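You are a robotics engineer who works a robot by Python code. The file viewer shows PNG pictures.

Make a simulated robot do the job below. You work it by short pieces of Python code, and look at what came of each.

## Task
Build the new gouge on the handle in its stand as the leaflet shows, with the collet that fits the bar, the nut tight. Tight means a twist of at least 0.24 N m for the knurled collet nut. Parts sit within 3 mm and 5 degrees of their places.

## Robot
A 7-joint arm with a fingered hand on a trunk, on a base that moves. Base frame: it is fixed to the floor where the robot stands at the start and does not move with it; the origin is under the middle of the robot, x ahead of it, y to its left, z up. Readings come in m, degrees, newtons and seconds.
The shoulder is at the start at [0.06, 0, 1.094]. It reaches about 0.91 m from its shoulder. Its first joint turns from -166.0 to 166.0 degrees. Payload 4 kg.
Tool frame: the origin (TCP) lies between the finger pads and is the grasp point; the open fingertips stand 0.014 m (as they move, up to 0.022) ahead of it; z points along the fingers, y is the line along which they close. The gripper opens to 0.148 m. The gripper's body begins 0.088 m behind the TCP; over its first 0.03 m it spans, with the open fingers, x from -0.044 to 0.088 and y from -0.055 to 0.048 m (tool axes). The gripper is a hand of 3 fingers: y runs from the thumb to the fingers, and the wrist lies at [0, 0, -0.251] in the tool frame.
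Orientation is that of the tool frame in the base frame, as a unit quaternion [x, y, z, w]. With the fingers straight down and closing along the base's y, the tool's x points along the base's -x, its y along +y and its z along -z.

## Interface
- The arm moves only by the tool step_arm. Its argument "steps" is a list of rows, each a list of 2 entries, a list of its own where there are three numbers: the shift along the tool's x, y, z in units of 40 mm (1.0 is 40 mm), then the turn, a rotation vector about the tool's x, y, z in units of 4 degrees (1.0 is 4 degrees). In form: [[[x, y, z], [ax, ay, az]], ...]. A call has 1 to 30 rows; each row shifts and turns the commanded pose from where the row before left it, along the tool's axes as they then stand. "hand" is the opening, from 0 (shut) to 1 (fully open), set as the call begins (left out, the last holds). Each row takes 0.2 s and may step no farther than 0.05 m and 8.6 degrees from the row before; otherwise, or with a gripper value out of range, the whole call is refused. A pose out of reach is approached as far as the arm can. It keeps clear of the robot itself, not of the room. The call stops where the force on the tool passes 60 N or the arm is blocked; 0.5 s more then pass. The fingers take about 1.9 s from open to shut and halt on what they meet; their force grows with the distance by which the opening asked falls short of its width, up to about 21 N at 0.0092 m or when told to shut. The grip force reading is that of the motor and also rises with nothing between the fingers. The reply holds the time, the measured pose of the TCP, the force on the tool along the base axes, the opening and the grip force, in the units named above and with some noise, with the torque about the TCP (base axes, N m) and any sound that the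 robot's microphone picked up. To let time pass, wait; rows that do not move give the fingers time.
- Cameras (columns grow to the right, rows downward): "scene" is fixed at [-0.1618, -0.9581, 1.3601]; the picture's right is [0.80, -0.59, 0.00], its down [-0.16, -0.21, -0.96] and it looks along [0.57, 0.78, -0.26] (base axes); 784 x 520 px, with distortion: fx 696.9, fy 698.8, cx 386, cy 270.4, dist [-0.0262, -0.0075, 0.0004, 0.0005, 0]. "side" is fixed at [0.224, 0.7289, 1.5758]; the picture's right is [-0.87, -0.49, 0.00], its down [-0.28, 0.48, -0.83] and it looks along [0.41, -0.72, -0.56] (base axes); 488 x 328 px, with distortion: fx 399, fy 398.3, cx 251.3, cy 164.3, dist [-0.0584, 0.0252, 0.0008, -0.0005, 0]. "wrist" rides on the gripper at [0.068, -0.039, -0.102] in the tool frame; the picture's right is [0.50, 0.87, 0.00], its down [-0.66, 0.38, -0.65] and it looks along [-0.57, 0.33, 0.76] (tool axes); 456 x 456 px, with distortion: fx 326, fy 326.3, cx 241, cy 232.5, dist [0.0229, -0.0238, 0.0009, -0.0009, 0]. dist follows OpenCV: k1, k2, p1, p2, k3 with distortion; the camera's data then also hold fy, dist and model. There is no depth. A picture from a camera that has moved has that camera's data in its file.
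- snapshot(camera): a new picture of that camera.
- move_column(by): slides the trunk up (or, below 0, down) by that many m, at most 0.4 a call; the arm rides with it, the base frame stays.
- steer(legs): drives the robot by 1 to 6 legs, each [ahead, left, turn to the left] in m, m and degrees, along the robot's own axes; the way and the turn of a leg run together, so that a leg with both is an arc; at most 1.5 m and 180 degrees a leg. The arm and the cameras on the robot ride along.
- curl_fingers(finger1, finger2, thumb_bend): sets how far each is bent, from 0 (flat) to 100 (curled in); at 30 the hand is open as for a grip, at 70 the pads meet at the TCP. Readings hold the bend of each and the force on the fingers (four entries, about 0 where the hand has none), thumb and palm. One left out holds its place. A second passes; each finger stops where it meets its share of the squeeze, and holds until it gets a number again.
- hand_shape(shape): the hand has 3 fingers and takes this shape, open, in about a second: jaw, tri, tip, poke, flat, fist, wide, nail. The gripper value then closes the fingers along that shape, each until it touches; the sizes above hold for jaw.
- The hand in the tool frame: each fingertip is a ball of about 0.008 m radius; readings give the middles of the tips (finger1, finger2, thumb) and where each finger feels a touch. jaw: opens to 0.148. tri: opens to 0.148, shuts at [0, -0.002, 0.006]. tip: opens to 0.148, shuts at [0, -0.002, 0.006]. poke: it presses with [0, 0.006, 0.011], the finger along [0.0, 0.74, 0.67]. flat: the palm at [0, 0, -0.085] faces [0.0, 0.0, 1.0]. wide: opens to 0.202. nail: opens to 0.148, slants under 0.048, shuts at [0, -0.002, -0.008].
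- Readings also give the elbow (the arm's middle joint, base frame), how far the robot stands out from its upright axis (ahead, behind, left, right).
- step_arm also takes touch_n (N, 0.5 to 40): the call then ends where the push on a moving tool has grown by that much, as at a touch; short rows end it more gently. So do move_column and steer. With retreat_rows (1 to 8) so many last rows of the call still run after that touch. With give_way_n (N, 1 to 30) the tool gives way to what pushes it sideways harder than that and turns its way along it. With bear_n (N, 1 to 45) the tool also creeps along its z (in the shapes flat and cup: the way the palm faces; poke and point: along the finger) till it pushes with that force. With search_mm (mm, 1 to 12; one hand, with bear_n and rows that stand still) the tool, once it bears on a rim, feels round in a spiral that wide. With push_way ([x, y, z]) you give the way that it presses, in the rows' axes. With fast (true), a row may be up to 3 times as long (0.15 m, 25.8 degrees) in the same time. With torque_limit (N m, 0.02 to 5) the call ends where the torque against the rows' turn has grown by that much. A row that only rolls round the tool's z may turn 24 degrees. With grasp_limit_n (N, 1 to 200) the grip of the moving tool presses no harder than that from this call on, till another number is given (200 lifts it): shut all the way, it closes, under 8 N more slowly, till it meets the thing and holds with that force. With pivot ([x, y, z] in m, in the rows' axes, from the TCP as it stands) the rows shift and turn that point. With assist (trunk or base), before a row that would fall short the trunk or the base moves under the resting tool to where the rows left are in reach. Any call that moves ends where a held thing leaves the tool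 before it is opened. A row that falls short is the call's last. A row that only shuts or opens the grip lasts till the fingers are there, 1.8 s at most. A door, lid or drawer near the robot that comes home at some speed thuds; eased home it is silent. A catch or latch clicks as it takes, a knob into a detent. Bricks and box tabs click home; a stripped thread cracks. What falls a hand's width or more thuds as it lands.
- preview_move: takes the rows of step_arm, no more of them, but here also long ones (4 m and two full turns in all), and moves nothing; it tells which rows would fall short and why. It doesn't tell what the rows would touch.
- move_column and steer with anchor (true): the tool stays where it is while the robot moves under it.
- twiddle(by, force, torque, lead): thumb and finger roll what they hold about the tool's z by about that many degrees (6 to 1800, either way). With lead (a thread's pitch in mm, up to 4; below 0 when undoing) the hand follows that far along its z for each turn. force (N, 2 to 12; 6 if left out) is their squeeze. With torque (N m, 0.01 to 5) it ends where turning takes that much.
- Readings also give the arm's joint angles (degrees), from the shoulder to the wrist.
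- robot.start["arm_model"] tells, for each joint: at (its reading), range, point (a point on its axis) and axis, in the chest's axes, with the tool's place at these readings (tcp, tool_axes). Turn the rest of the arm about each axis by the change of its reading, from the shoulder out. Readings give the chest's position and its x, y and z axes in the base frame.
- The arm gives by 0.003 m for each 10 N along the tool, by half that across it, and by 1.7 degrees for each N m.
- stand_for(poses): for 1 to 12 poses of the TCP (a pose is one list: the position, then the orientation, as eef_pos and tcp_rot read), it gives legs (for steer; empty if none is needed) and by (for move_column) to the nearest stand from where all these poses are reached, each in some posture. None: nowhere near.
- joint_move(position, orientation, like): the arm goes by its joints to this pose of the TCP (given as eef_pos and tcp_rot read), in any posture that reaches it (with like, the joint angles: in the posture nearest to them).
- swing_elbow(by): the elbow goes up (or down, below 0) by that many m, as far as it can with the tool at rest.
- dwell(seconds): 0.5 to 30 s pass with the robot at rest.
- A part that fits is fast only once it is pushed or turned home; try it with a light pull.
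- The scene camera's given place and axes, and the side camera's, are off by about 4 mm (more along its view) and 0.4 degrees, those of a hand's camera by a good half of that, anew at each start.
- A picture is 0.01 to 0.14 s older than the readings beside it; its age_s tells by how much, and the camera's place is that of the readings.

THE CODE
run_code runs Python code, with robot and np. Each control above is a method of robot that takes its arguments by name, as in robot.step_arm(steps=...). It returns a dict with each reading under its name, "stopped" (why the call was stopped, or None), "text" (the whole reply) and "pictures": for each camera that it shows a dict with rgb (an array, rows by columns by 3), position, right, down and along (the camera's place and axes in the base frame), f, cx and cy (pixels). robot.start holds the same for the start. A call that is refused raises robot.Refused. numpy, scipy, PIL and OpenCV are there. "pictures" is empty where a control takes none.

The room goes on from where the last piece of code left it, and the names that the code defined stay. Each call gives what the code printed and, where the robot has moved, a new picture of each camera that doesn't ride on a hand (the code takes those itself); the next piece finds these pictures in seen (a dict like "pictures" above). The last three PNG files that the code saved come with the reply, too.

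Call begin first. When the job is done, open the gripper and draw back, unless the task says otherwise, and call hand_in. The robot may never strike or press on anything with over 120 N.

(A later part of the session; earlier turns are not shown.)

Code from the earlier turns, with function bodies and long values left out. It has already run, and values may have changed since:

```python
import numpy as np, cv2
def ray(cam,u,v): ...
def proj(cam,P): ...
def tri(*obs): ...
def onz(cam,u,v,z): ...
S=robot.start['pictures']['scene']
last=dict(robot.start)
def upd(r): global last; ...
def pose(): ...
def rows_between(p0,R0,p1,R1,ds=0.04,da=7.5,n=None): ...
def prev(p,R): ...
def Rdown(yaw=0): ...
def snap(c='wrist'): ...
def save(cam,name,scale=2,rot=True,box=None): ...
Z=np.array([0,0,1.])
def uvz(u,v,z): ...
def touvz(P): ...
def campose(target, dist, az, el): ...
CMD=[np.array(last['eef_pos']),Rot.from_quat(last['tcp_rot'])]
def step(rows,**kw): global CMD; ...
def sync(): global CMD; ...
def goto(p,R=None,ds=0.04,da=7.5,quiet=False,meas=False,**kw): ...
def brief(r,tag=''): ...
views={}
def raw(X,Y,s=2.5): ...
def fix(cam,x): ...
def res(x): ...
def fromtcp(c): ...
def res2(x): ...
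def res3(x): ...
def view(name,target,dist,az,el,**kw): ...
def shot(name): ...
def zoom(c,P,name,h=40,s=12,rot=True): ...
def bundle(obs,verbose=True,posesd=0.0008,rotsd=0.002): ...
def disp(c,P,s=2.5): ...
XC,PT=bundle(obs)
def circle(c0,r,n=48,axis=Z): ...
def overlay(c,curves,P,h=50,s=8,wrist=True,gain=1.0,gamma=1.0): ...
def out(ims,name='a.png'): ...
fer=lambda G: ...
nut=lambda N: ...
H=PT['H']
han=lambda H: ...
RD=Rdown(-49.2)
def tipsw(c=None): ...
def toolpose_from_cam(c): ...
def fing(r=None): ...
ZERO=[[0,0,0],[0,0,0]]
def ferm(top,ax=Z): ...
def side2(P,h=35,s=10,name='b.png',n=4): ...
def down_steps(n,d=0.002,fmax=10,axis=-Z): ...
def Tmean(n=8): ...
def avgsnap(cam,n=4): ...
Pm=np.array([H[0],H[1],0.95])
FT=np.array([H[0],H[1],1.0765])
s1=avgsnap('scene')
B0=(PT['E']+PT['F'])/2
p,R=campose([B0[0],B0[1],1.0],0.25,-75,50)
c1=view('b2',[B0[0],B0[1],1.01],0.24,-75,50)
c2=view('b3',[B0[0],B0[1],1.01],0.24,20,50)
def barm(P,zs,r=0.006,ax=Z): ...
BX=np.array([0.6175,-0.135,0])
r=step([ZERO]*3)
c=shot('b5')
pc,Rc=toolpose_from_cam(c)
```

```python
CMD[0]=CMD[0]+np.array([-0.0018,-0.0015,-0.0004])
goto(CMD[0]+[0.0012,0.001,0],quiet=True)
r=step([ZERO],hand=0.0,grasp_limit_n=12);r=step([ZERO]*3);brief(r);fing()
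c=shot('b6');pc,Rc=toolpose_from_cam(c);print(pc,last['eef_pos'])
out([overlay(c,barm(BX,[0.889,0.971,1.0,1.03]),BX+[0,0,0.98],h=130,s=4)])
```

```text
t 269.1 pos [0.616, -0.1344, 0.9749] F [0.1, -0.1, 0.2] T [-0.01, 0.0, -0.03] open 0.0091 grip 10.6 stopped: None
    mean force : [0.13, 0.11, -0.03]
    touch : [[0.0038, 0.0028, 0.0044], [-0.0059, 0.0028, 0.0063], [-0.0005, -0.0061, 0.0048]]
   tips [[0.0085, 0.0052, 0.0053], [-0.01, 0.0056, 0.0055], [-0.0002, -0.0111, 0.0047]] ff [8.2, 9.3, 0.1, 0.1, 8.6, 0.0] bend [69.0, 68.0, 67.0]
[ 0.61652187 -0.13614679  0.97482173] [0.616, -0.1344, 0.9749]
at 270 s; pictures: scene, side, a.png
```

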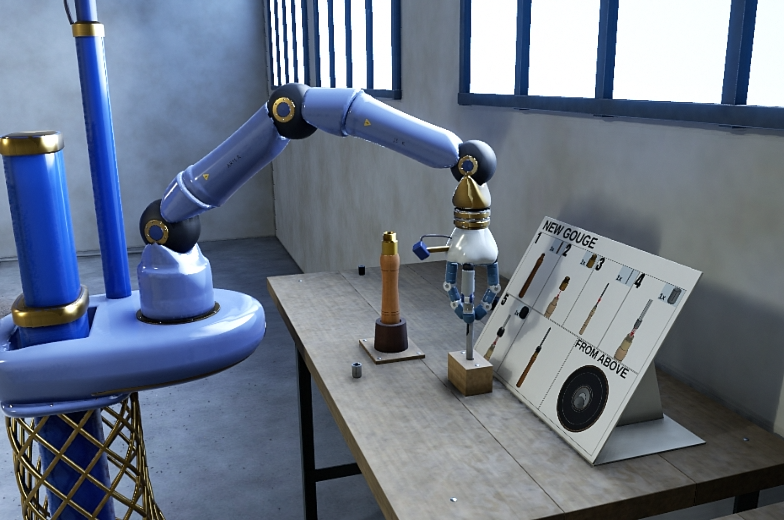

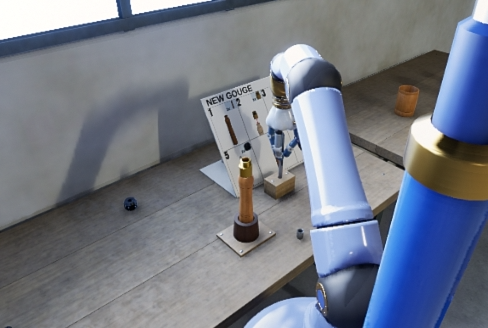

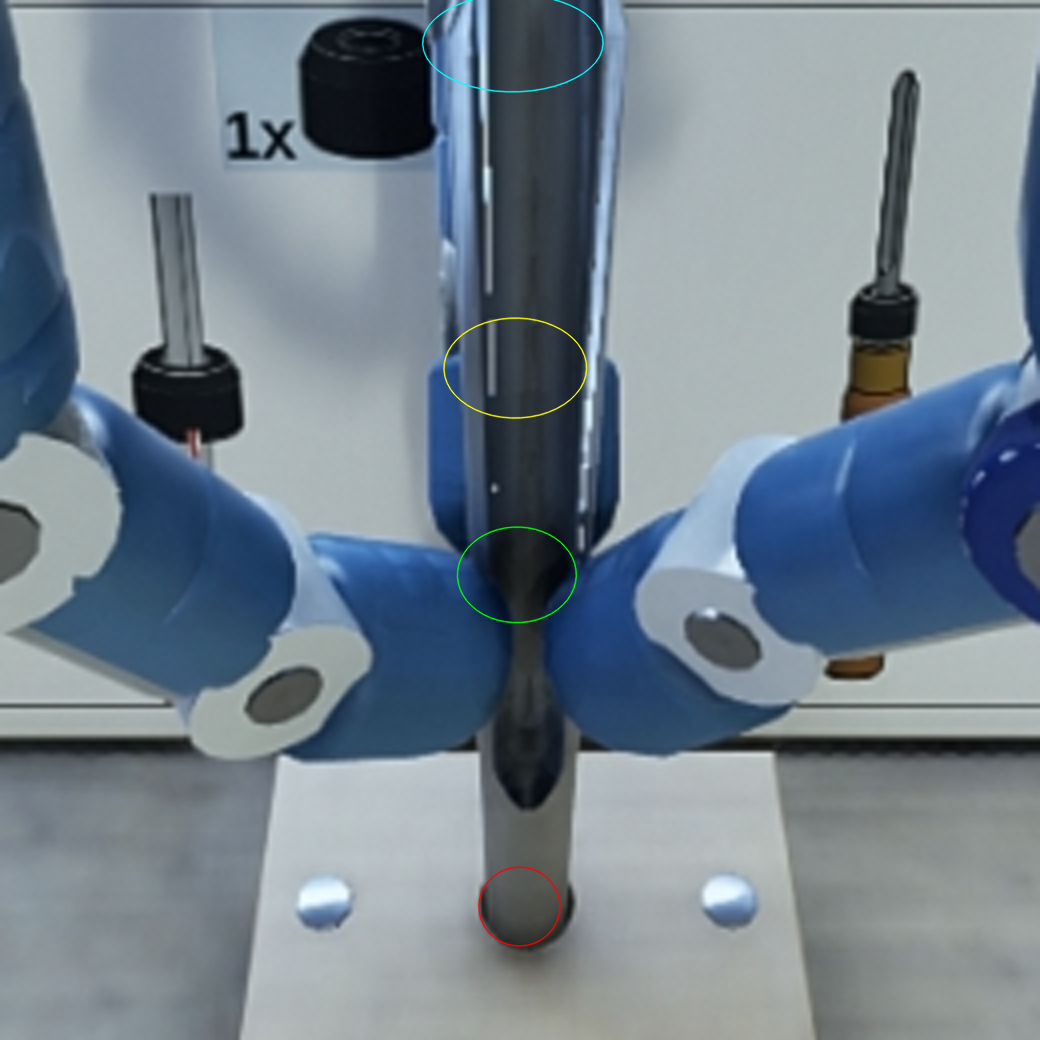

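```python
r=step([ZERO]*2,hand=0.0,grasp_limit_n=16)
for dz in (0.008,0.016,0.016,0.024):
    r=goto(CMD[0]+[0,0,dz],ds=0.004,quiet=True,touch_n=8);r=step([ZERO]*3);brief(r)
fing()
c=shot('b7');pc,Rc=toolpose_from_cam(c);print(pc,last['eef_pos'])
out([overlay(c,barm(BX,[0.889,0.971,1.0,1.03]),BX+[0,0,1.0],h=130,s=4)])
side2(BX+Z*0.98,h=70,s=5)
```

```text
t 271.9 pos [0.6161, -0.1341, 0.9833] F [-0.1, 0.0, -2.0] T [0.02, -0.01, 0.0] open 0.0093 grip 16.5 stopped: None
    mean force : [0.09, 0.35, -1.16]
    touch : [[0.0039, 0.0026, 0.0052], [-0.0058, 0.0027, 0.0045], [-0.0013, -0.006, 0.0044]]
 t 273.9 pos [0.6167, -0.1351, 0.9991] F [0.5, 0.6, -1.1] T [-0.02, -0.02, 0.01] open 0.0092 grip 16.4 stopped: None
    mean force : [-0.06, -0.24, -1.37]
    touch : [[0.0042, 0.0036, 0.0054], [-0.0063, 0.0028, 0.0051], [-0.0007, -0.0068, 0.0049]]
 t 275.8 pos [0.6165, -0.1333, 1.0144] F [0.9, 0.7, -1.8] T [0.03, -0.01, -0.02] open 0.0094 grip 16.4 stopped: None
    mean force : [-0.11, 0.06, -1.46]
    touch : [[0.0035, 0.0028, 0.0048], [-0.0061, 0.0036, 0.005], [-0.0009, -0.0065, 0.005]]
 t 278.6 pos [0.6163, -0.1335, 1.04] F [-0.7, 0.7, -1.1] T [0.01, 0.02, -0.05] open 0.0091 grip 16.0 stopped: None
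    mean force : [0.11, 0.1, -1.36]
    touch : [[0.0041, 0.0024, 0.004], [-0.0066, 0.0032, 0.0053], [-0.0006, -0.0058, 0.0058]]
   tips [[0.0089, 0.005, 0.0049], [-0.0099, 0.0051, 0.0053], [-0.0002, -0.0111, 0.0047]] ff [12.9, 15.9, 0.1, 0.1, 14.0, 0.1] bend [69.0, 68.0, 67.0]
[ 0.61687689 -0.13531691  1.03913487] [0.6163, -0.1335, 1.04]
at 279 s; pictures: scene, side, a.png, b.png
```

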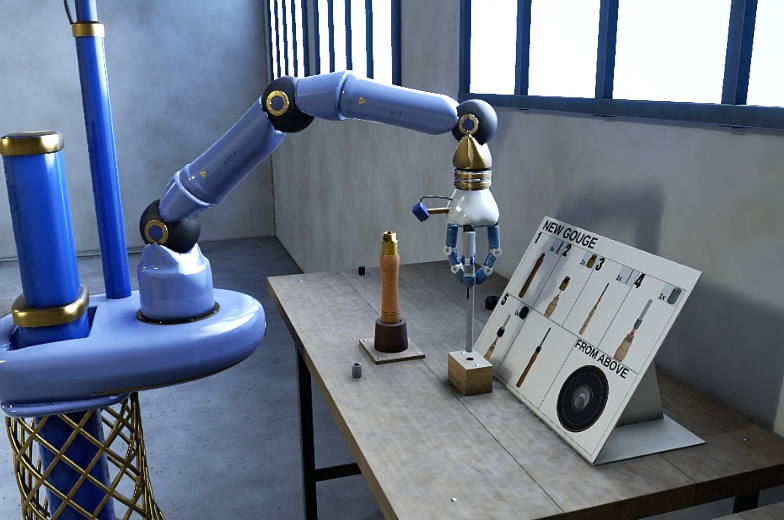

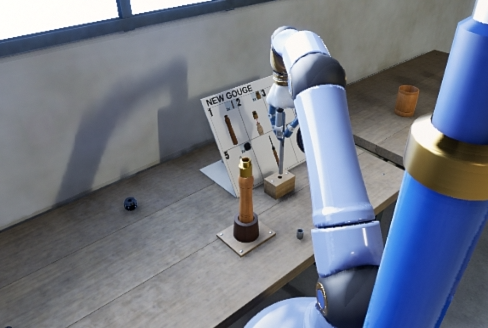

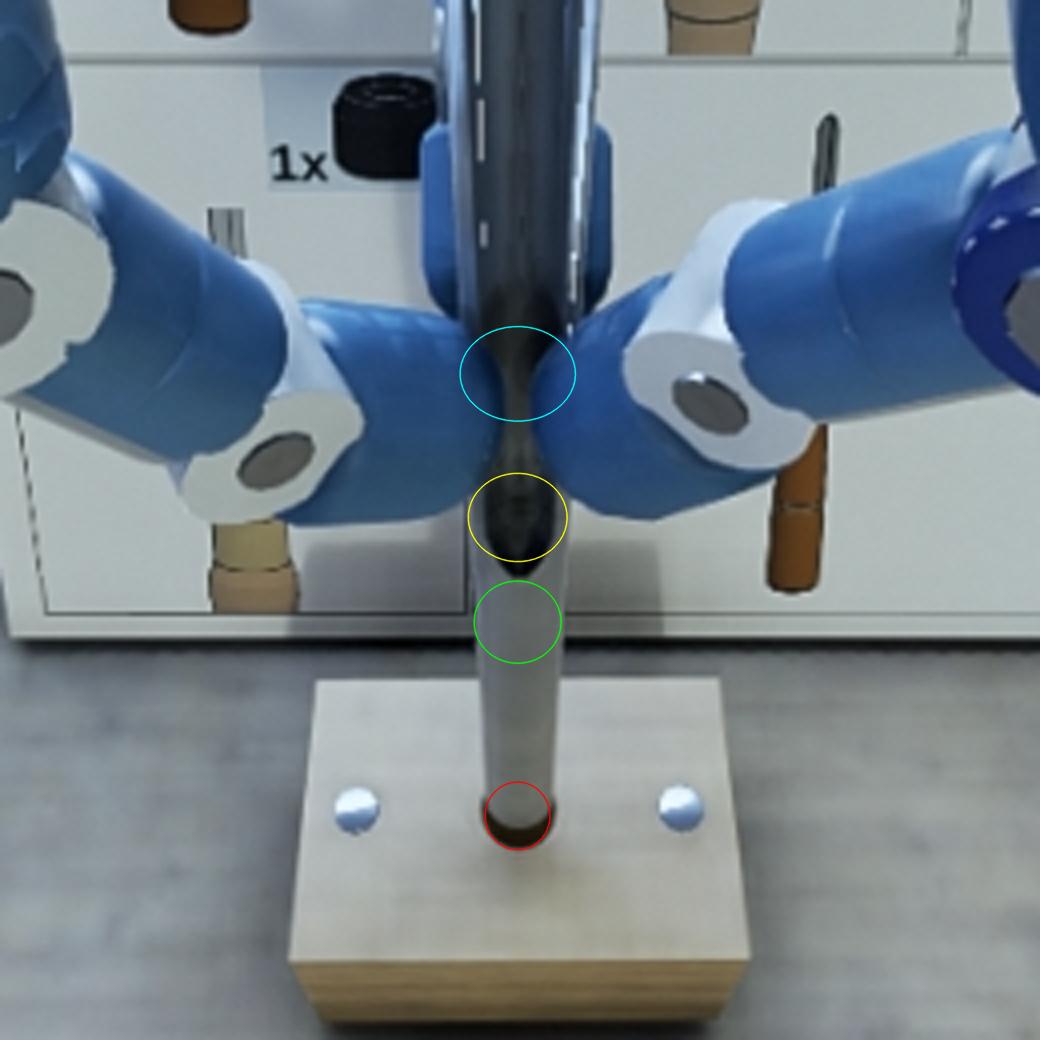

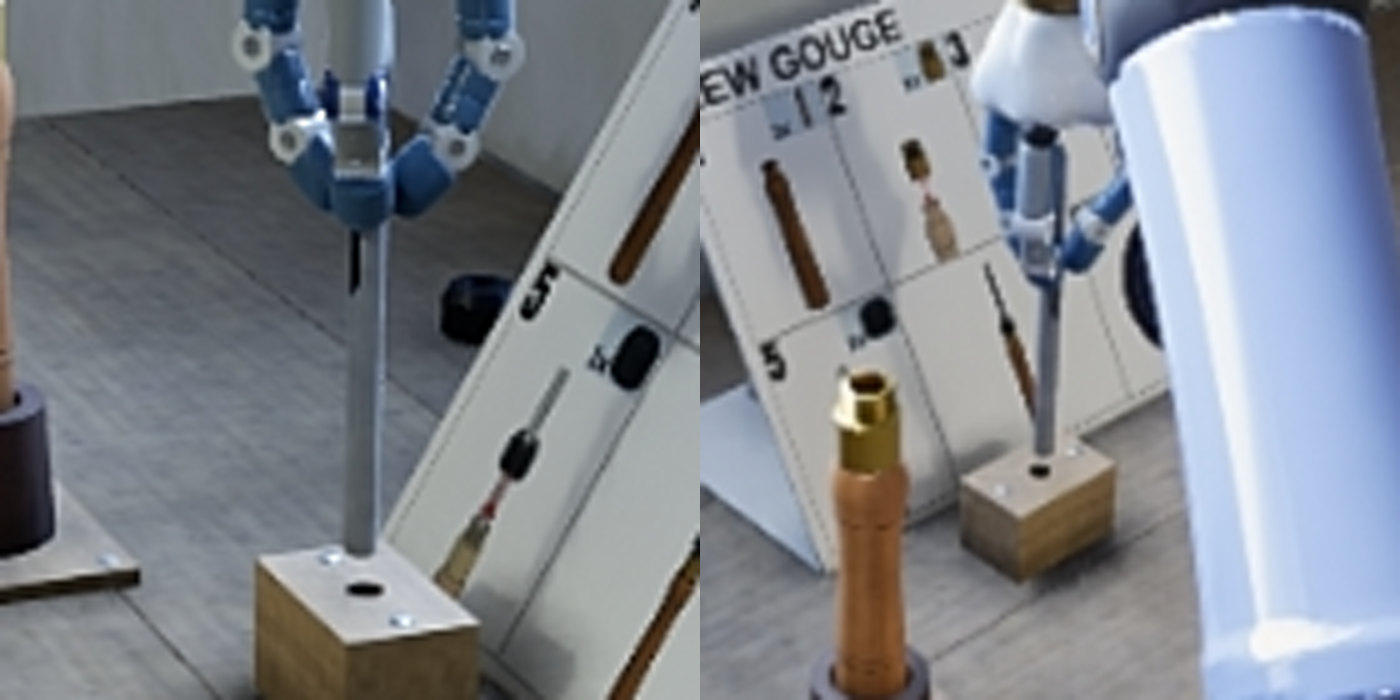

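```python
goto(CMD[0]+[0,0,0.05],ds=0.02,quiet=True)
goto(uvz(0.547,0.17,1.17),ds=0.02,quiet=True)
goto(uvz(0.547,0.18,1.24),ds=0.02,quiet=True)
HX=np.array([0.6068,0.080,0])
goto(HX+Z*1.24,ds=0.015)
goto(HX+Z*1.219,ds=0.007)
c=shot('b8');pc,Rc=toolpose_from_cam(c);print(pc,last['eef_pos']);fing()
FT=HX+Z*1.0765
out([overlay(c,ferm(FT)+barm(HX,[1.083]),FT+Z*0.02,h=60,s=9)])
side2(FT+Z*0.02,h=35,s=10)
```

```text
goto t 285.5 pos [0.6058, 0.0819, 1.24] F [-1.0, 0.4, -1.4] T [0.02, 0.01, 0.0] open 0.0097 grip 15.9 stopped: None
    touch : [[0.0042, 0.0029, 0.0061], [-0.0053, 0.0027, 0.0051], [-0.0011, -0.0063, 0.0044]]
    err mm [-1.   1.9  0. ] rot [ 0.1  -0.05 -0.09] q [15.0, 10.6, -3.3, 73.1, 0.7, 96.3, -78.3]
goto t 286.6 pos [0.6064, 0.0808, 1.2173] F [-0.1, -0.5, -1.3] T [-0.01, 0.05, 0.01] open 0.0093 grip 16.0 stopped: None
    touch : [[0.0039, 0.003, 0.0056], [-0.0055, 0.0024, 0.0056], [-0.002, -0.0061, 0.0038]]
    err mm [-0.4  0.8 -1.7] rot [ 0.16 -0.2  -0.09] q [15.1, 9.8, -3.3, 78.1, 0.8, 92.2, -78.4]
[0.60518105 0.07965807 1.21769874] [0.6065, 0.0804, 1.2172]
   tips [[0.0089, 0.005, 0.0049], [-0.0092, 0.006, 0.0058], [-0.0002, -0.0111, 0.0047]] ff [11.8, 15.5, 0.0, 0.0, 13.4, 0.1] bend [69.0, 69.0, 67.0]
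at 287 s; pictures: scene, side, a.png, b.png
```

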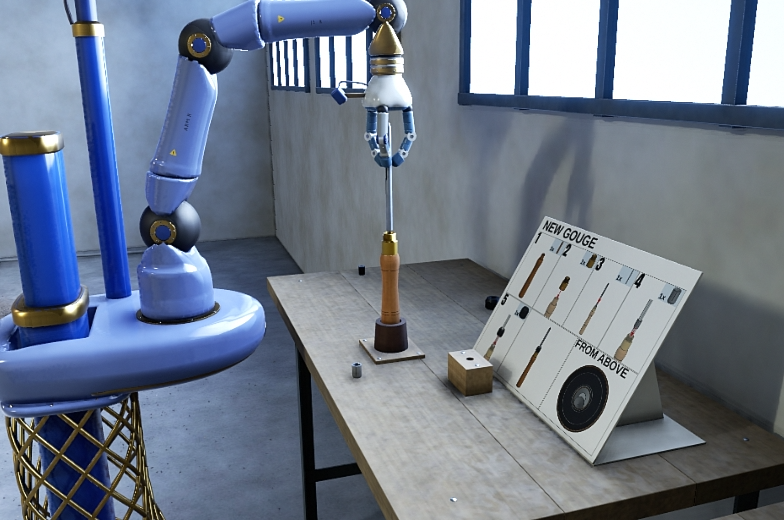

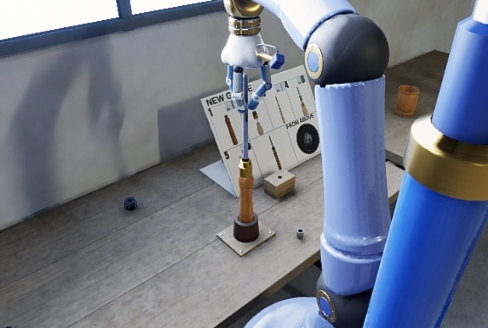

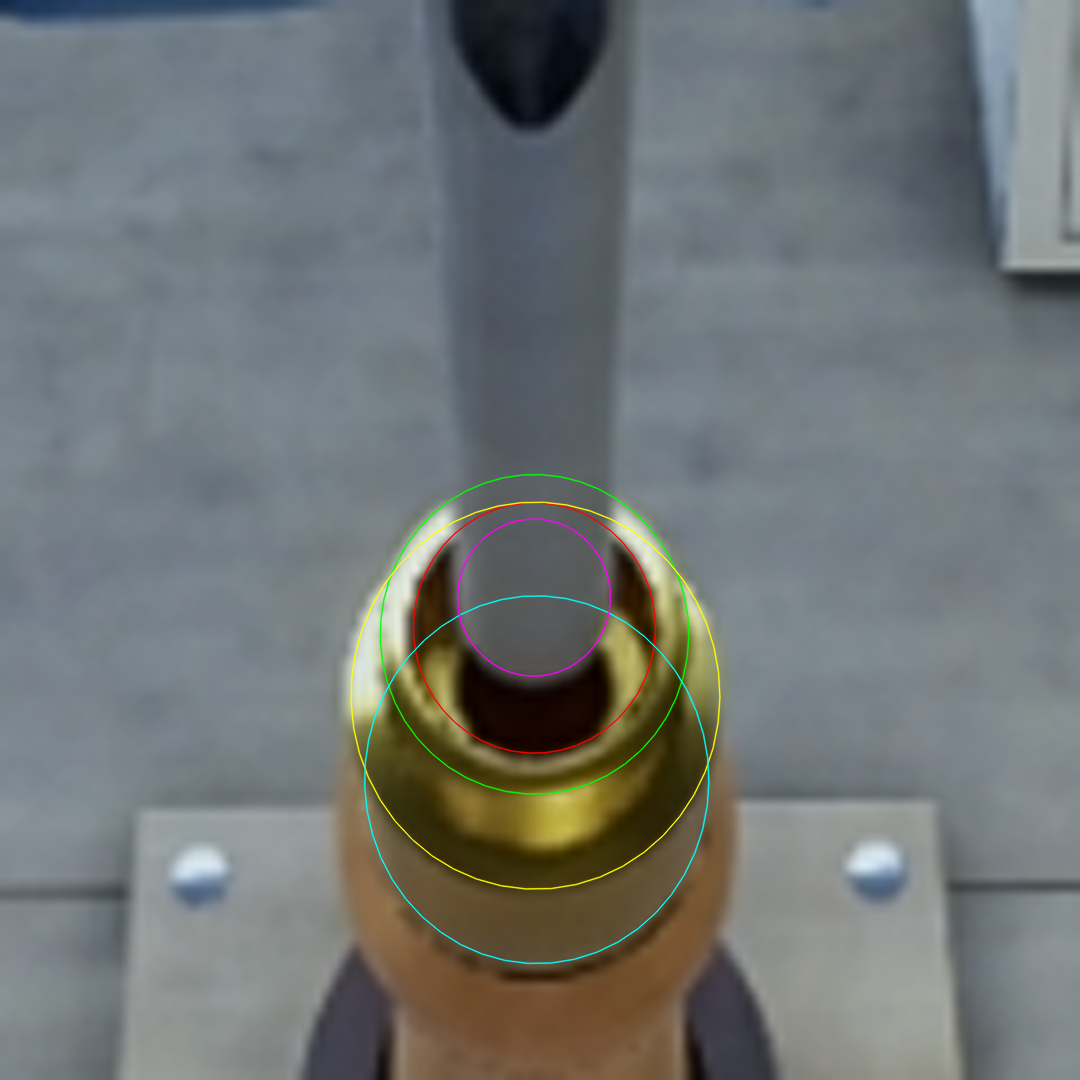

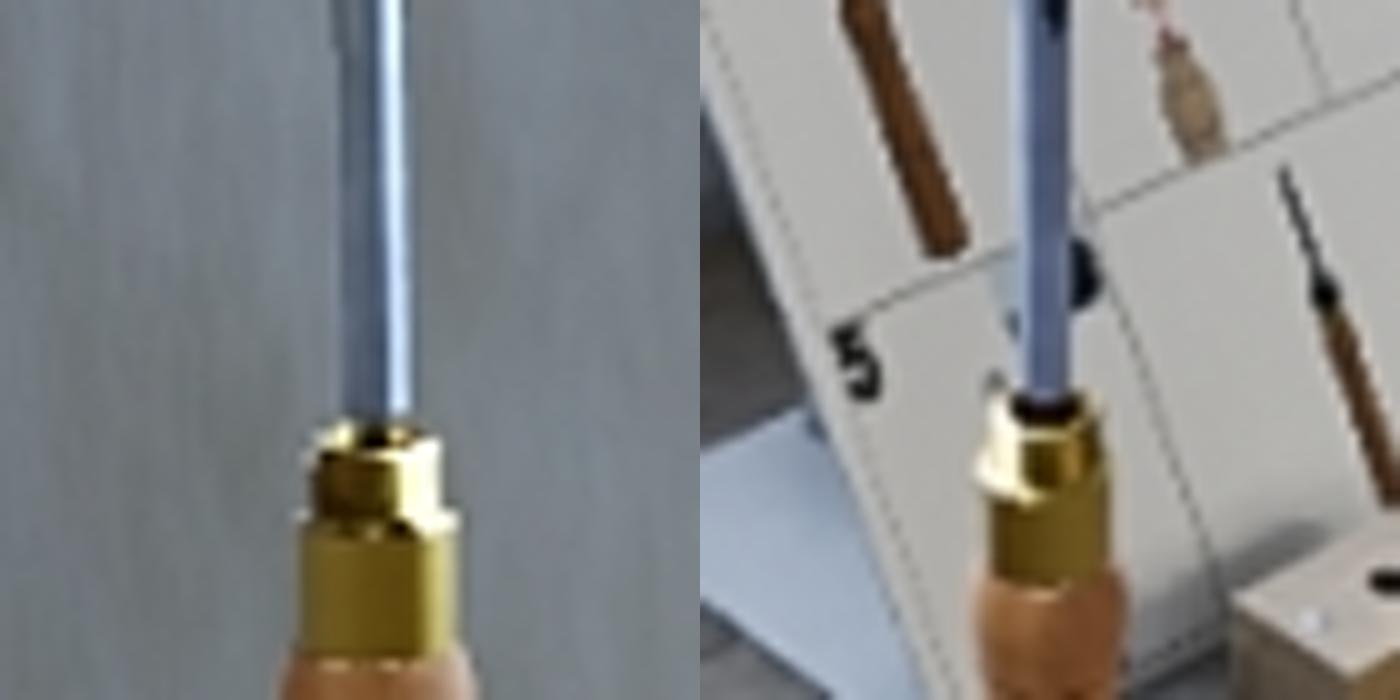

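```python
r=goto(CMD[0]+[0,0,-0.03],ds=0.003,touch_n=3)
if not r['stopped']:
    r=goto(CMD[0]+[0,0,-0.06],ds=0.003,touch_n=3)
r=step([ZERO]*3);brief(r);fing()
c=shot('b9');pc,Rc=toolpose_from_cam(c);print(pc,last['eef_pos'])
out([overlay(c,ferm(FT),FT+Z*0.02,h=60,s=9)])
side2(FT+Z*0.04,h=50,s=7)
```

```text
goto t 289.6 pos [0.6081, 0.08, 1.1887] F [-0.6, -0.5, -0.1] T [0.0, 0.02, -0.01] open 0.0091 grip 16.6 stopped: None
    touch : [[0.0047, 0.0029, 0.0052], [-0.0053, 0.0038, 0.0061], [-0.0008, -0.0061, 0.0046]]
    err mm [ 1.3 -0.  -0.3] rot [ 0.16 -0.2  -0.09] q [15.0, 9.4, -3.3, 83.6, 0.7, 87.0, -78.3]
goto t 293.2 pos [0.608, 0.0822, 1.1485] F [0.1, 0.4, -0.4] T [0.02, -0.01, -0.01] open 0.0099 grip 15.9 stopped: stopped in row 15: the force on the tool changed by as much as was asked; the commanded pose now lies on the row's line, as far along as the tool got
    touch : [[0.0042, 0.002, 0.0047], [-0.0066, 0.0034, 0.0053], [-0.0007, -0.0064, 0.0049]]
    heard : snap
    stopped in row 15 : the force on the tool changed by as much as was asked; the commanded pose now lies on the row's line, as far along as the tool got
    err mm [ 1.2  2.2 19.5] rot [ 0.16 -0.2  -0.09] q [14.9, 9.3, -3.2, 91.0, 0.7, 79.8, -78.4]
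 t 294.3 pos [0.6081, 0.0821, 1.1486] F [0.2, 0.2, -0.9] T [-0.02, 0.02, 0.01] open 0.0096 grip 15.7 stopped: None
    mean force : [0.32, -0.56, -1.04]
    touch : [[0.0041, 0.0028, 0.005], [-0.0059, 0.0028, 0.0044], [-0.0005, -0.0066, 0.0055]]
   tips [[0.0089, 0.005, 0.0049], [-0.0092, 0.006, 0.0058], [-0.0002, -0.0111, 0.0047]] ff [12.5, 16.3, 0.0, 0.0, 14.2, 0.0] bend [69.0, 68.0, 67.0]
[0.60706487 0.08006707 1.14765866] [0.6081, 0.0821, 1.1486]
at 295 s; pictures: scene, side, a.png, b.png
```

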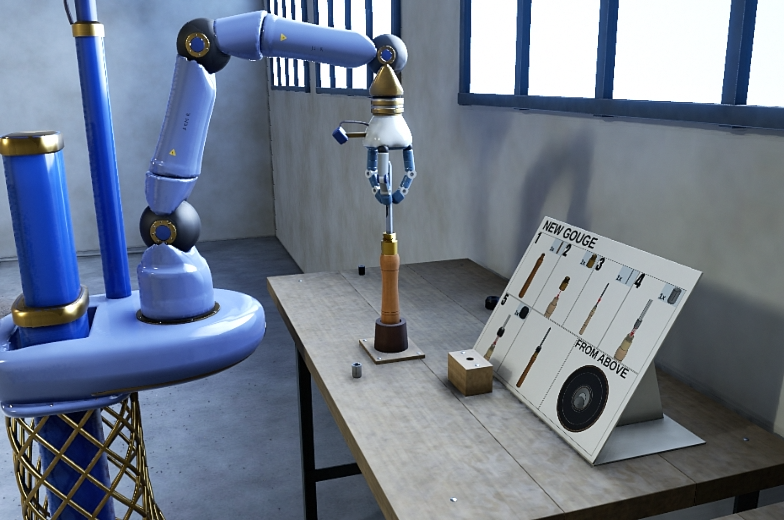

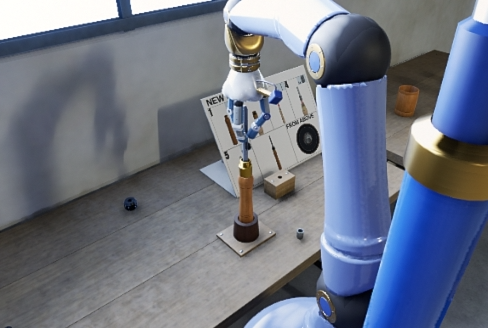

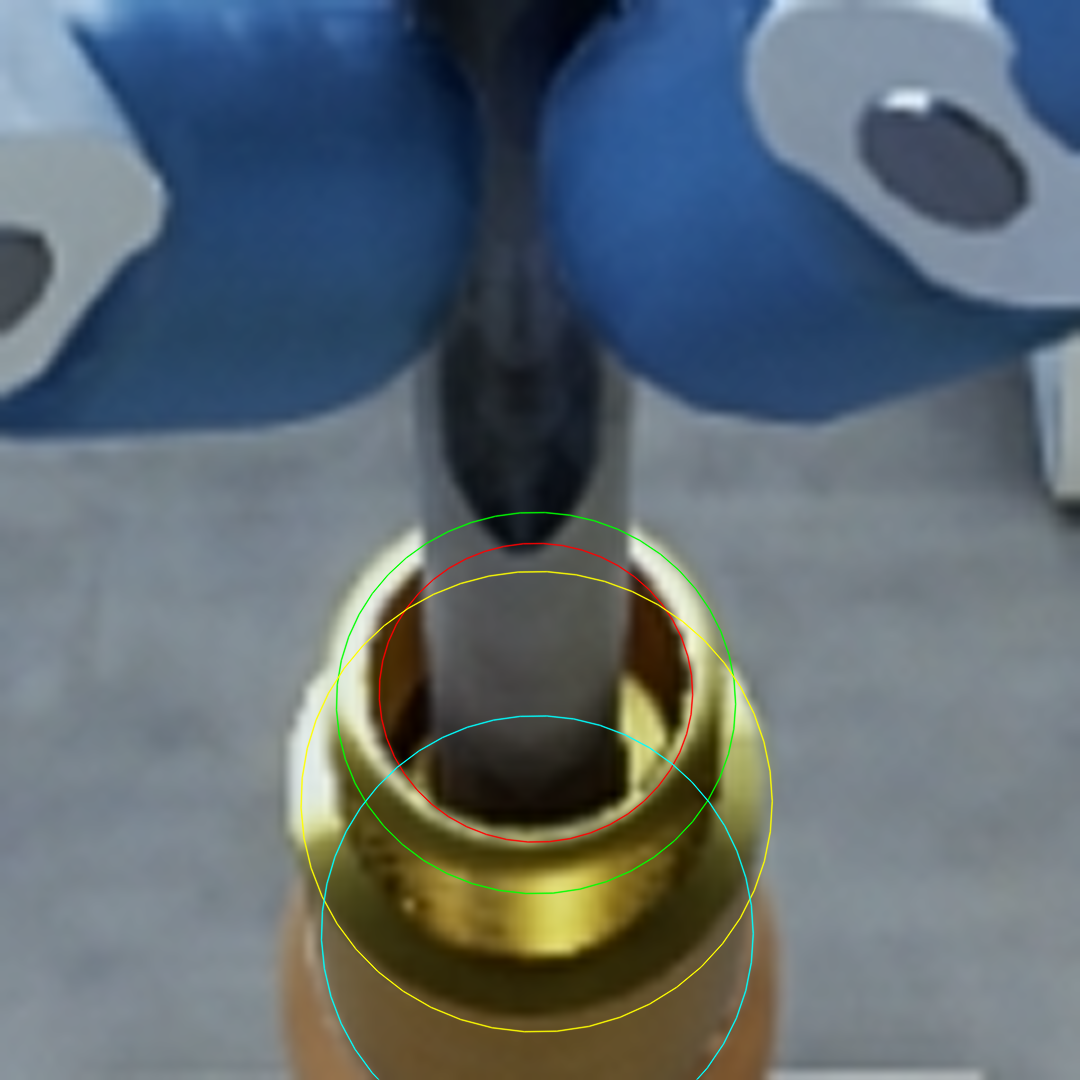

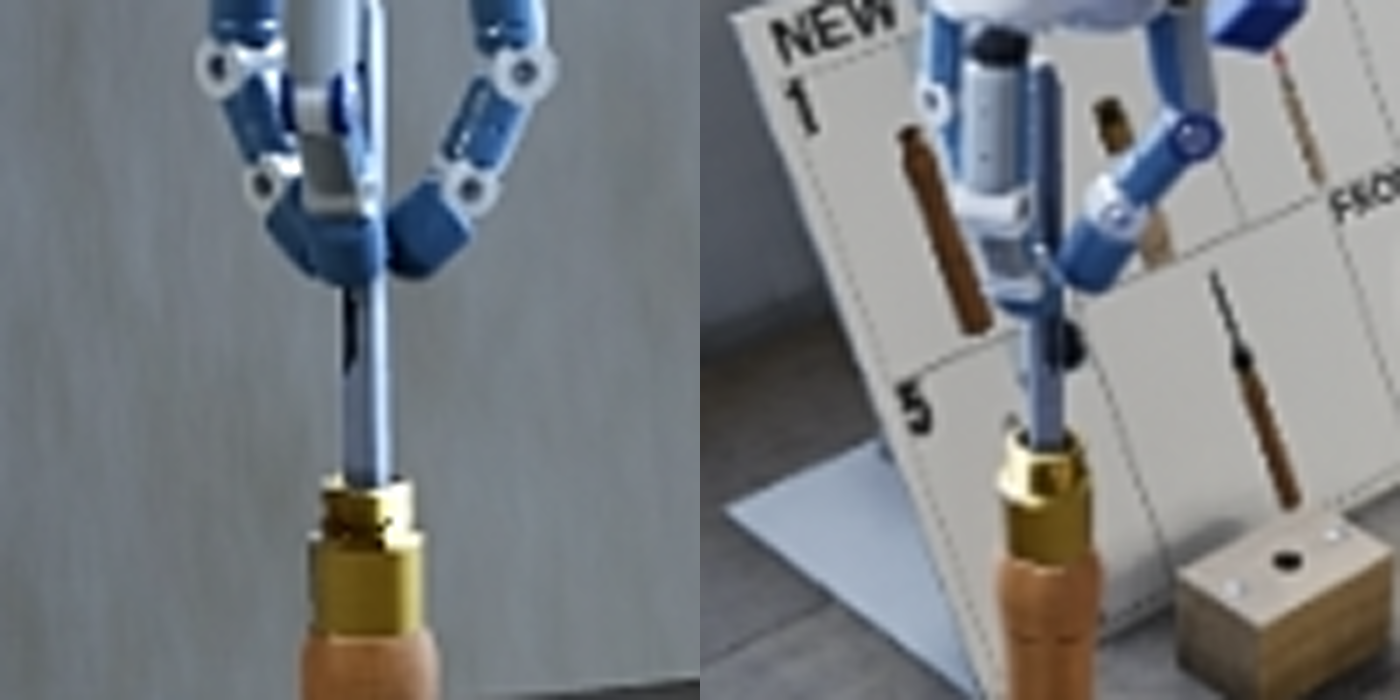

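```python
def down_steps(n,d=0.002,fmax=10,axis=-Z):
    for i in range(n):
        r0=goto(CMD[0]+np.array(axis)*d,quiet=True)
        r=step([ZERO]*3)
        print(np.round(CMD[0],4),r['eef_pos'],'F',r.get('mean force'),'T',r['wrist_torque'],'tipz',[t[2] for t in r['fingertips']],r['stopped'],r0.get('heard'),r.get('heard'))
        if np.linalg.norm(r['mean force'])>fmax:break
    return r
z0=CMD[0][2]
r=down_steps(6,d=0.0015,fmax=9)
goto([CMD[0][0],CMD[0][1],z0],quiet=True)
r=down_steps(3,d=0.001,fmax=5,axis=Z)
goto([CMD[0][0],CMD[0][1],z0-0.001],quiet=True);r=step([ZERO]*3);brief(r)
```

```text
[0.608  0.0822 1.147 ] [0.6081, 0.082, 1.1483] F [-0.01, -0.36, 2.73] T [-0.01, -0.03, 0.0] tipz [0.0049, 0.0058, 0.0047] None None None
[0.608  0.0822 1.1455] [0.608, 0.082, 1.1481] F [0.06, -0.33, 4.84] T [0.0, -0.01, 0.02] tipz [0.0049, 0.0058, 0.0047] None None None
[0.608  0.0822 1.144 ] [0.6074, 0.0807, 1.148] F [0.13, -0.4, 7.68] T [-0.02, -0.01, -0.05] tipz [0.0049, 0.0058, 0.0044] None None None
[0.608  0.0822 1.1425] [0.6074, 0.0821, 1.1489] F [-0.35, -0.61, 12.54] T [-0.03, 0.03, -0.02] tipz [0.0054, 0.0058, 0.0044] None None None
[0.608  0.0822 1.1495] [0.6073, 0.0818, 1.1489] F [0.1, -0.19, -2.59] T [0.03, 0.04, 0.03] tipz [0.0046, 0.0058, 0.0048] None None None
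[0.608  0.0822 1.1505] [0.6069, 0.0811, 1.1497] F [0.02, 0.09, -3.57] T [-0.01, -0.05, 0.01] tipz [0.0046, 0.0058, 0.0048] None None None
[0.608  0.0822 1.1515] [0.6071, 0.0812, 1.1502] F [0.17, 0.12, -3.58] T [0.01, -0.01, -0.01] tipz [0.0046, 0.0058, 0.0048] None None None
 t 309.9 pos [0.607, 0.0822, 1.1483] F [0.4, 0.2, 0.3] T [-0.01, 0.02, -0.02] open 0.0089 grip 16.3 stopped: None
    mean force : [0.35, -0.04, 0.54]
    touch : [[0.0034, 0.0036, 0.0046], [-0.0061, 0.004, 0.0059], [-0.0002, -0.0061, 0.005]]
at 310 s; pictures: scene, side
```

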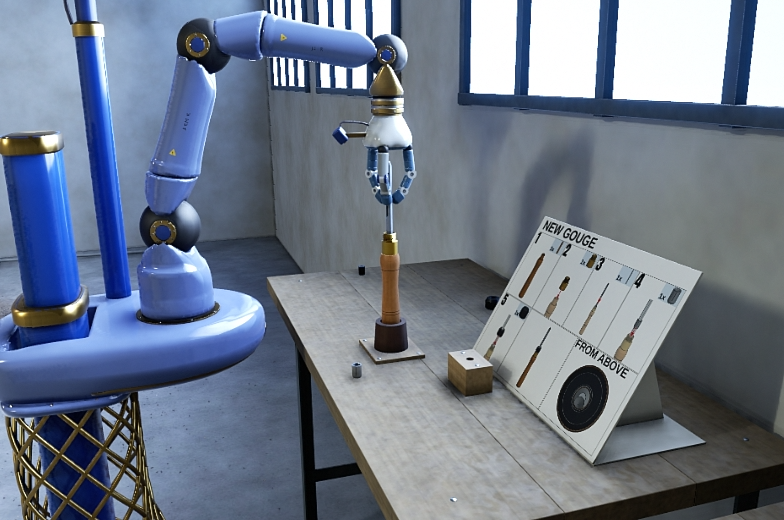

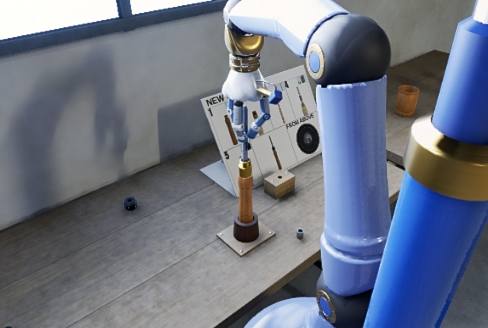

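```python
r=step([ZERO],hand=0.35);r=step([ZERO]*2);brief(r)
goto(CMD[0]+[0,0,0.105],ds=0.02,quiet=True)
r=step([ZERO],hand=1.0)
TIP=HX+Z*1.212
c1=view('t1',TIP-Z*0.01,0.21,-19,48)
c2=view('t2',TIP-Z*0.01,0.21,-100,48)
out([overlay(c,barm(HX,[1.1,1.15,1.203,1.212])+ferm(FT),HX+Z*1.14,h=100,s=4) for c in(c1,c2)],'a.png')
side2(HX+Z*1.14,h=60,s=6)
```

```text
t 312.0 pos [0.6076, 0.0811, 1.1477] F [-0.2, 0.0, 0.4] T [0.0, -0.01, 0.01] open 0.0517 grip 0.0 stopped: None
    mean force : [-0.01, -0.12, 0.04]
goto t 316.3 pos [0.5485, 0.0977, 1.2568] F [0.5, -0.6, 0.3] T [0.0, -0.01, 0.0] open 0.1481 grip 0.1 stopped: None
    err mm [-1.4 -1.4 -0.9] rot [-0.26 -0.08  0.09] q [16.6, -0.1, -4.4, 82.9, 0.1, 95.8, -81.4]
goto t 319.5 pos [0.616, 0.1389, 1.2581] F [0.1, -0.7, -0.1] T [0.03, 0.01, 0.0] open 0.1481 grip 0.0 stopped: None
    err mm [-0.7 -0.3  0.4] rot [-0.07  0.1   0.17] q [7.9, 6.9, -1.5, 74.5, -1.1, 98.4, 11.0]
at 320 s; pictures: scene, side, a.png, b.png
```

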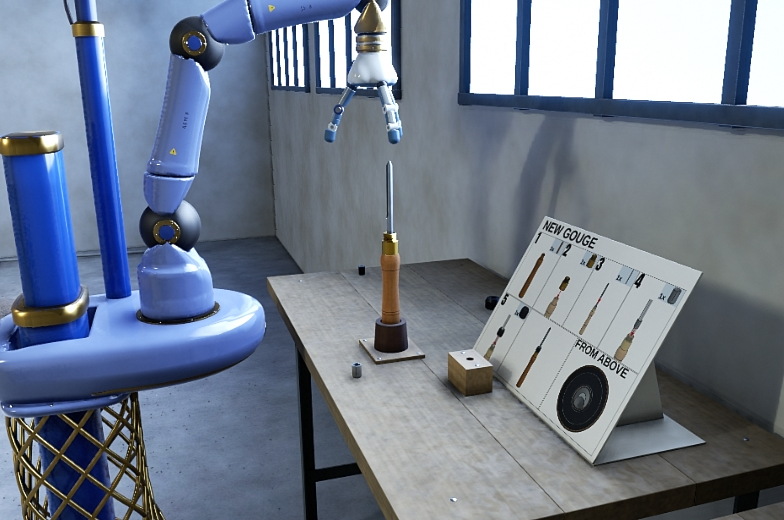

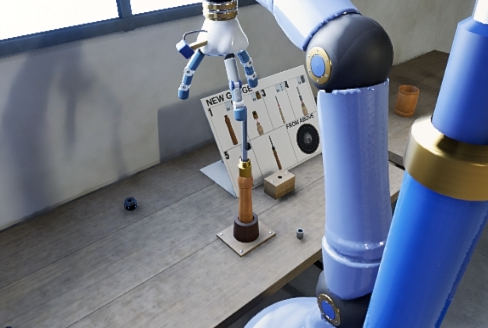

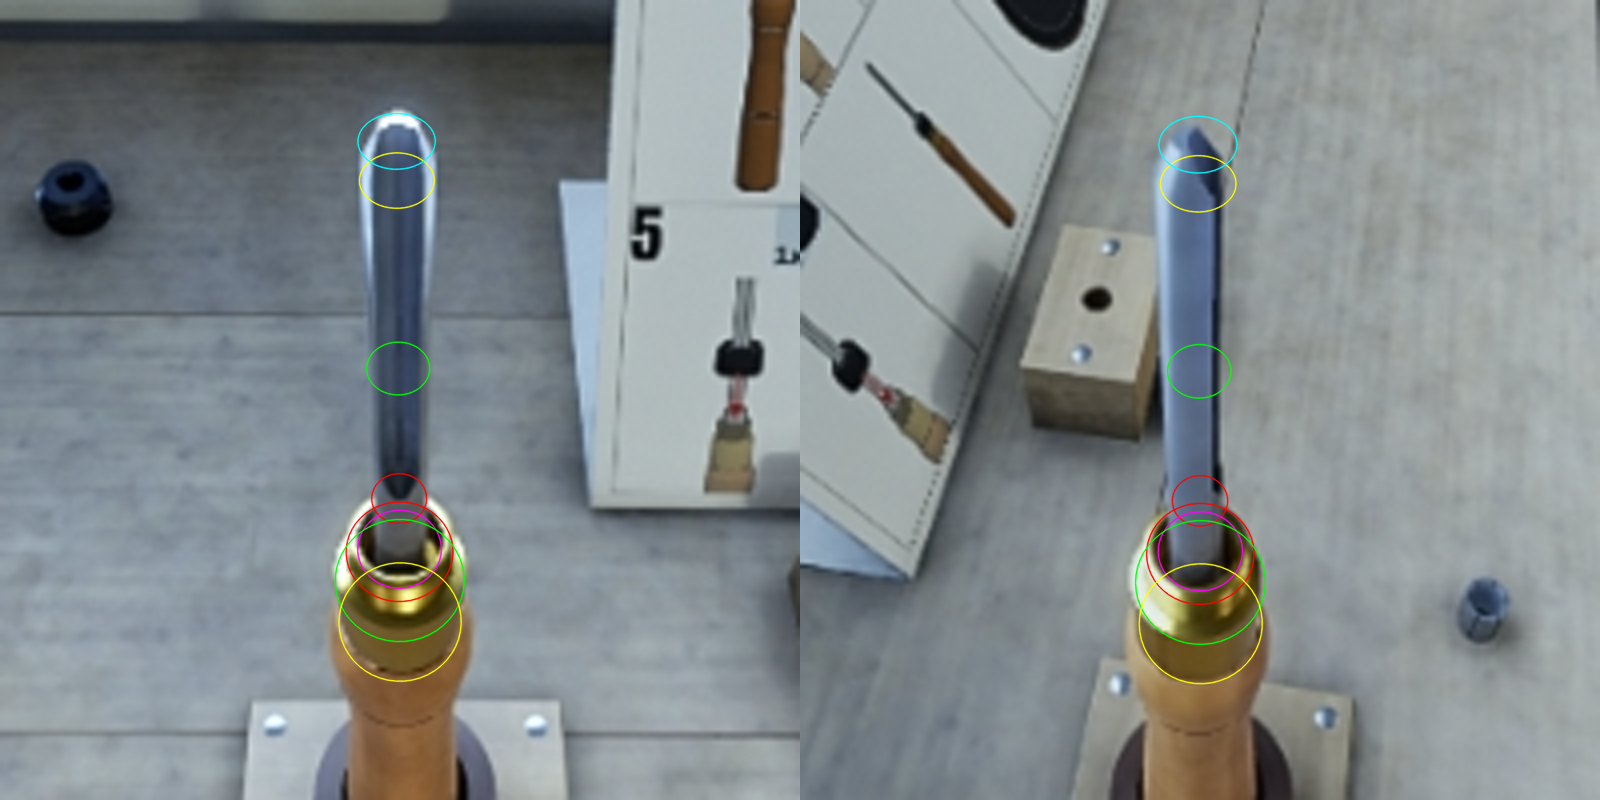

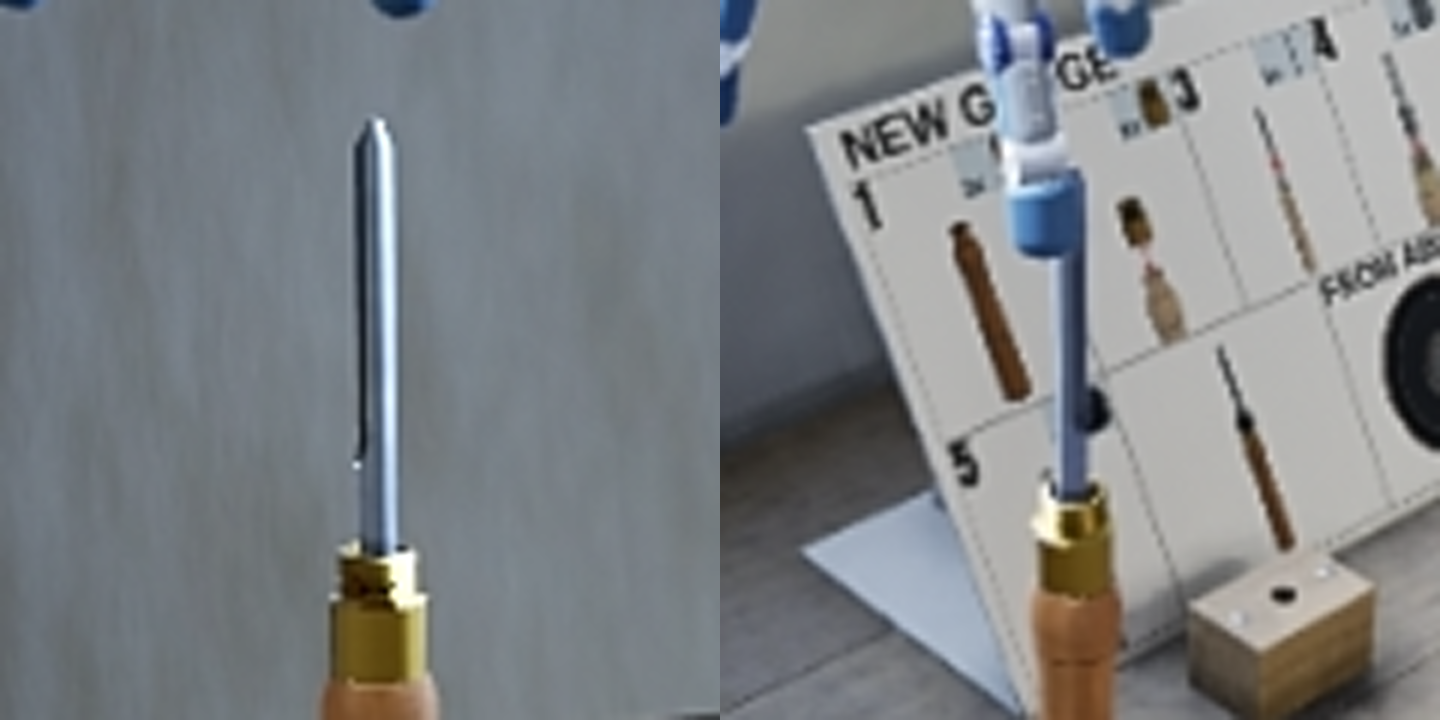

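```python
HX=np.array([0.6077,0.0798,0])
goto(uvz(0.43,0.15,1.27),RD,quiet=True)
goto(uvz(0.43,0.12,1.15),RD,quiet=True)
def curl(**kw):
    r=upd(robot.curl_fingers(**kw));return r
ims=[]
for b in (40,50,55,60,63,66,70,75):
    r=curl(finger1=b,finger2=b);r=upd(robot.dwell(seconds=0.5));print(b,r['bend'],r['fingertips'],r['finger forces'],r['opening'],r['shape'])
    if b in(60,66):ims.append(snap('scene'))
r=curl(finger1=55,finger2=55)
for b in (0,15,45,60,80,100):
    r=curl(thumb_bend=b);r=upd(robot.dwell(seconds=0.5));print('th',b,r['bend'],r['fingertips'][2],r['finger forces'])
    if b in(0,100):ims.append(snap('scene'))
out([overlay(i,[],CMD[0]+Z*0.05,h=70,s=3,wrist=False) for i in ims],'a.png')
r=curl(thumb_bend=30)
save(snap(),'b.png',2)
```

```text
40 [38.0, 36.0, 30.0] [[0.0579, 0.034, 0.0058], [-0.0611, 0.0343, 0.0054], [-0.0004, -0.0817, 0.0068]] [0.1, 0.1, 0.0, 0.0, 0.0, 0.0] 0.1148 fingers
50 [50.0, 50.0, 31.0] [[0.0394, 0.0233, 0.006], [-0.0391, 0.0216, 0.0059], [-0.0002, -0.0824, 0.0059]] [0.0, 0.0, 0.0, 0.1, 0.0, 0.0] 0.0976 fingers
55 [55.0, 55.0, 31.0] [[0.031, 0.018, 0.0055], [-0.0309, 0.0177, 0.0062], [-0.0002, -0.0824, 0.0059]] [0.0, 0.0, 0.0, 0.0, 0.0, 0.0] 0.0907 fingers
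60 [60.0, 60.0, 31.0] [[0.0231, 0.0131, 0.0065], [-0.0233, 0.0142, 0.0058], [-0.0002, -0.0824, 0.0059]] [0.0, 0.0, 0.0, 0.1, 0.1, 0.1] 0.0837 fingers
63 [63.0, 63.0, 31.0] [[0.0185, 0.0103, 0.0056], [-0.0181, 0.0107, 0.0063], [-0.0002, -0.0824, 0.0059]] [0.0, 0.1, 0.0, 0.1, 0.0, 0.0] 0.0794 fingers
66 [66.0, 66.0, 31.0] [[0.0121, 0.0084, 0.0057], [-0.0134, 0.008, 0.005], [-0.0002, -0.0824, 0.0059]] [0.0, 0.0, 0.1, 0.1, 0.0, 0.0] 0.0767 fingers
70 [69.0, 70.0, 31.0] [[0.0077, 0.0041, 0.0065], [-0.0065, 0.0039, 0.006], [-0.0002, -0.0824, 0.0059]] [0.1, 0.0, 0.0, 0.0, 0.1, 0.0] 0.0727 fingers
75 [72.0, 72.0, 31.0] [[0.0065, 0.0003, 0.0031], [-0.0062, 0.0009, 0.0029], [-0.0002, -0.0824, 0.0059]] [0.0, 0.1, 0.1, 0.0, 0.1, 0.0] 0.0684 fingers
th 0 [55.0, 55.0, 14.0] [0.0004, -0.1181, -0.0193] [0.1, 0.0, 0.1, 0.0, 0.0, 0.0]
th 15 [55.0, 55.0, 30.0] [-0.0006, -0.1039, -0.0058] [0.0, 0.0, 0.0, 0.1, 0.1, 0.0]
th 45 [55.0, 55.0, 45.0] [0.0, -0.0562, 0.0059] [0.0, 0.0, 0.1, 0.0, 0.0, 0.1]
th 60 [55.0, 55.0, 60.0] [-0.0003, -0.027, 0.0059] [0.0, 0.0, 0.1, 0.1, 0.1, 0.1]
th 80 [55.0, 55.0, 83.0] [-0.0002, 0.0085, -0.0066] [0.0, 0.0, 0.1, 0.0, 0.0, 0.0]
th 100 [55.0, 55.0, 100.0] [-0.0001, 0.0284, -0.0377] [0.0, 0.0, 0.0, 0.0, 0.1, 0.0]
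at 348 s; pictures: scene, side, a.png, b.png
```

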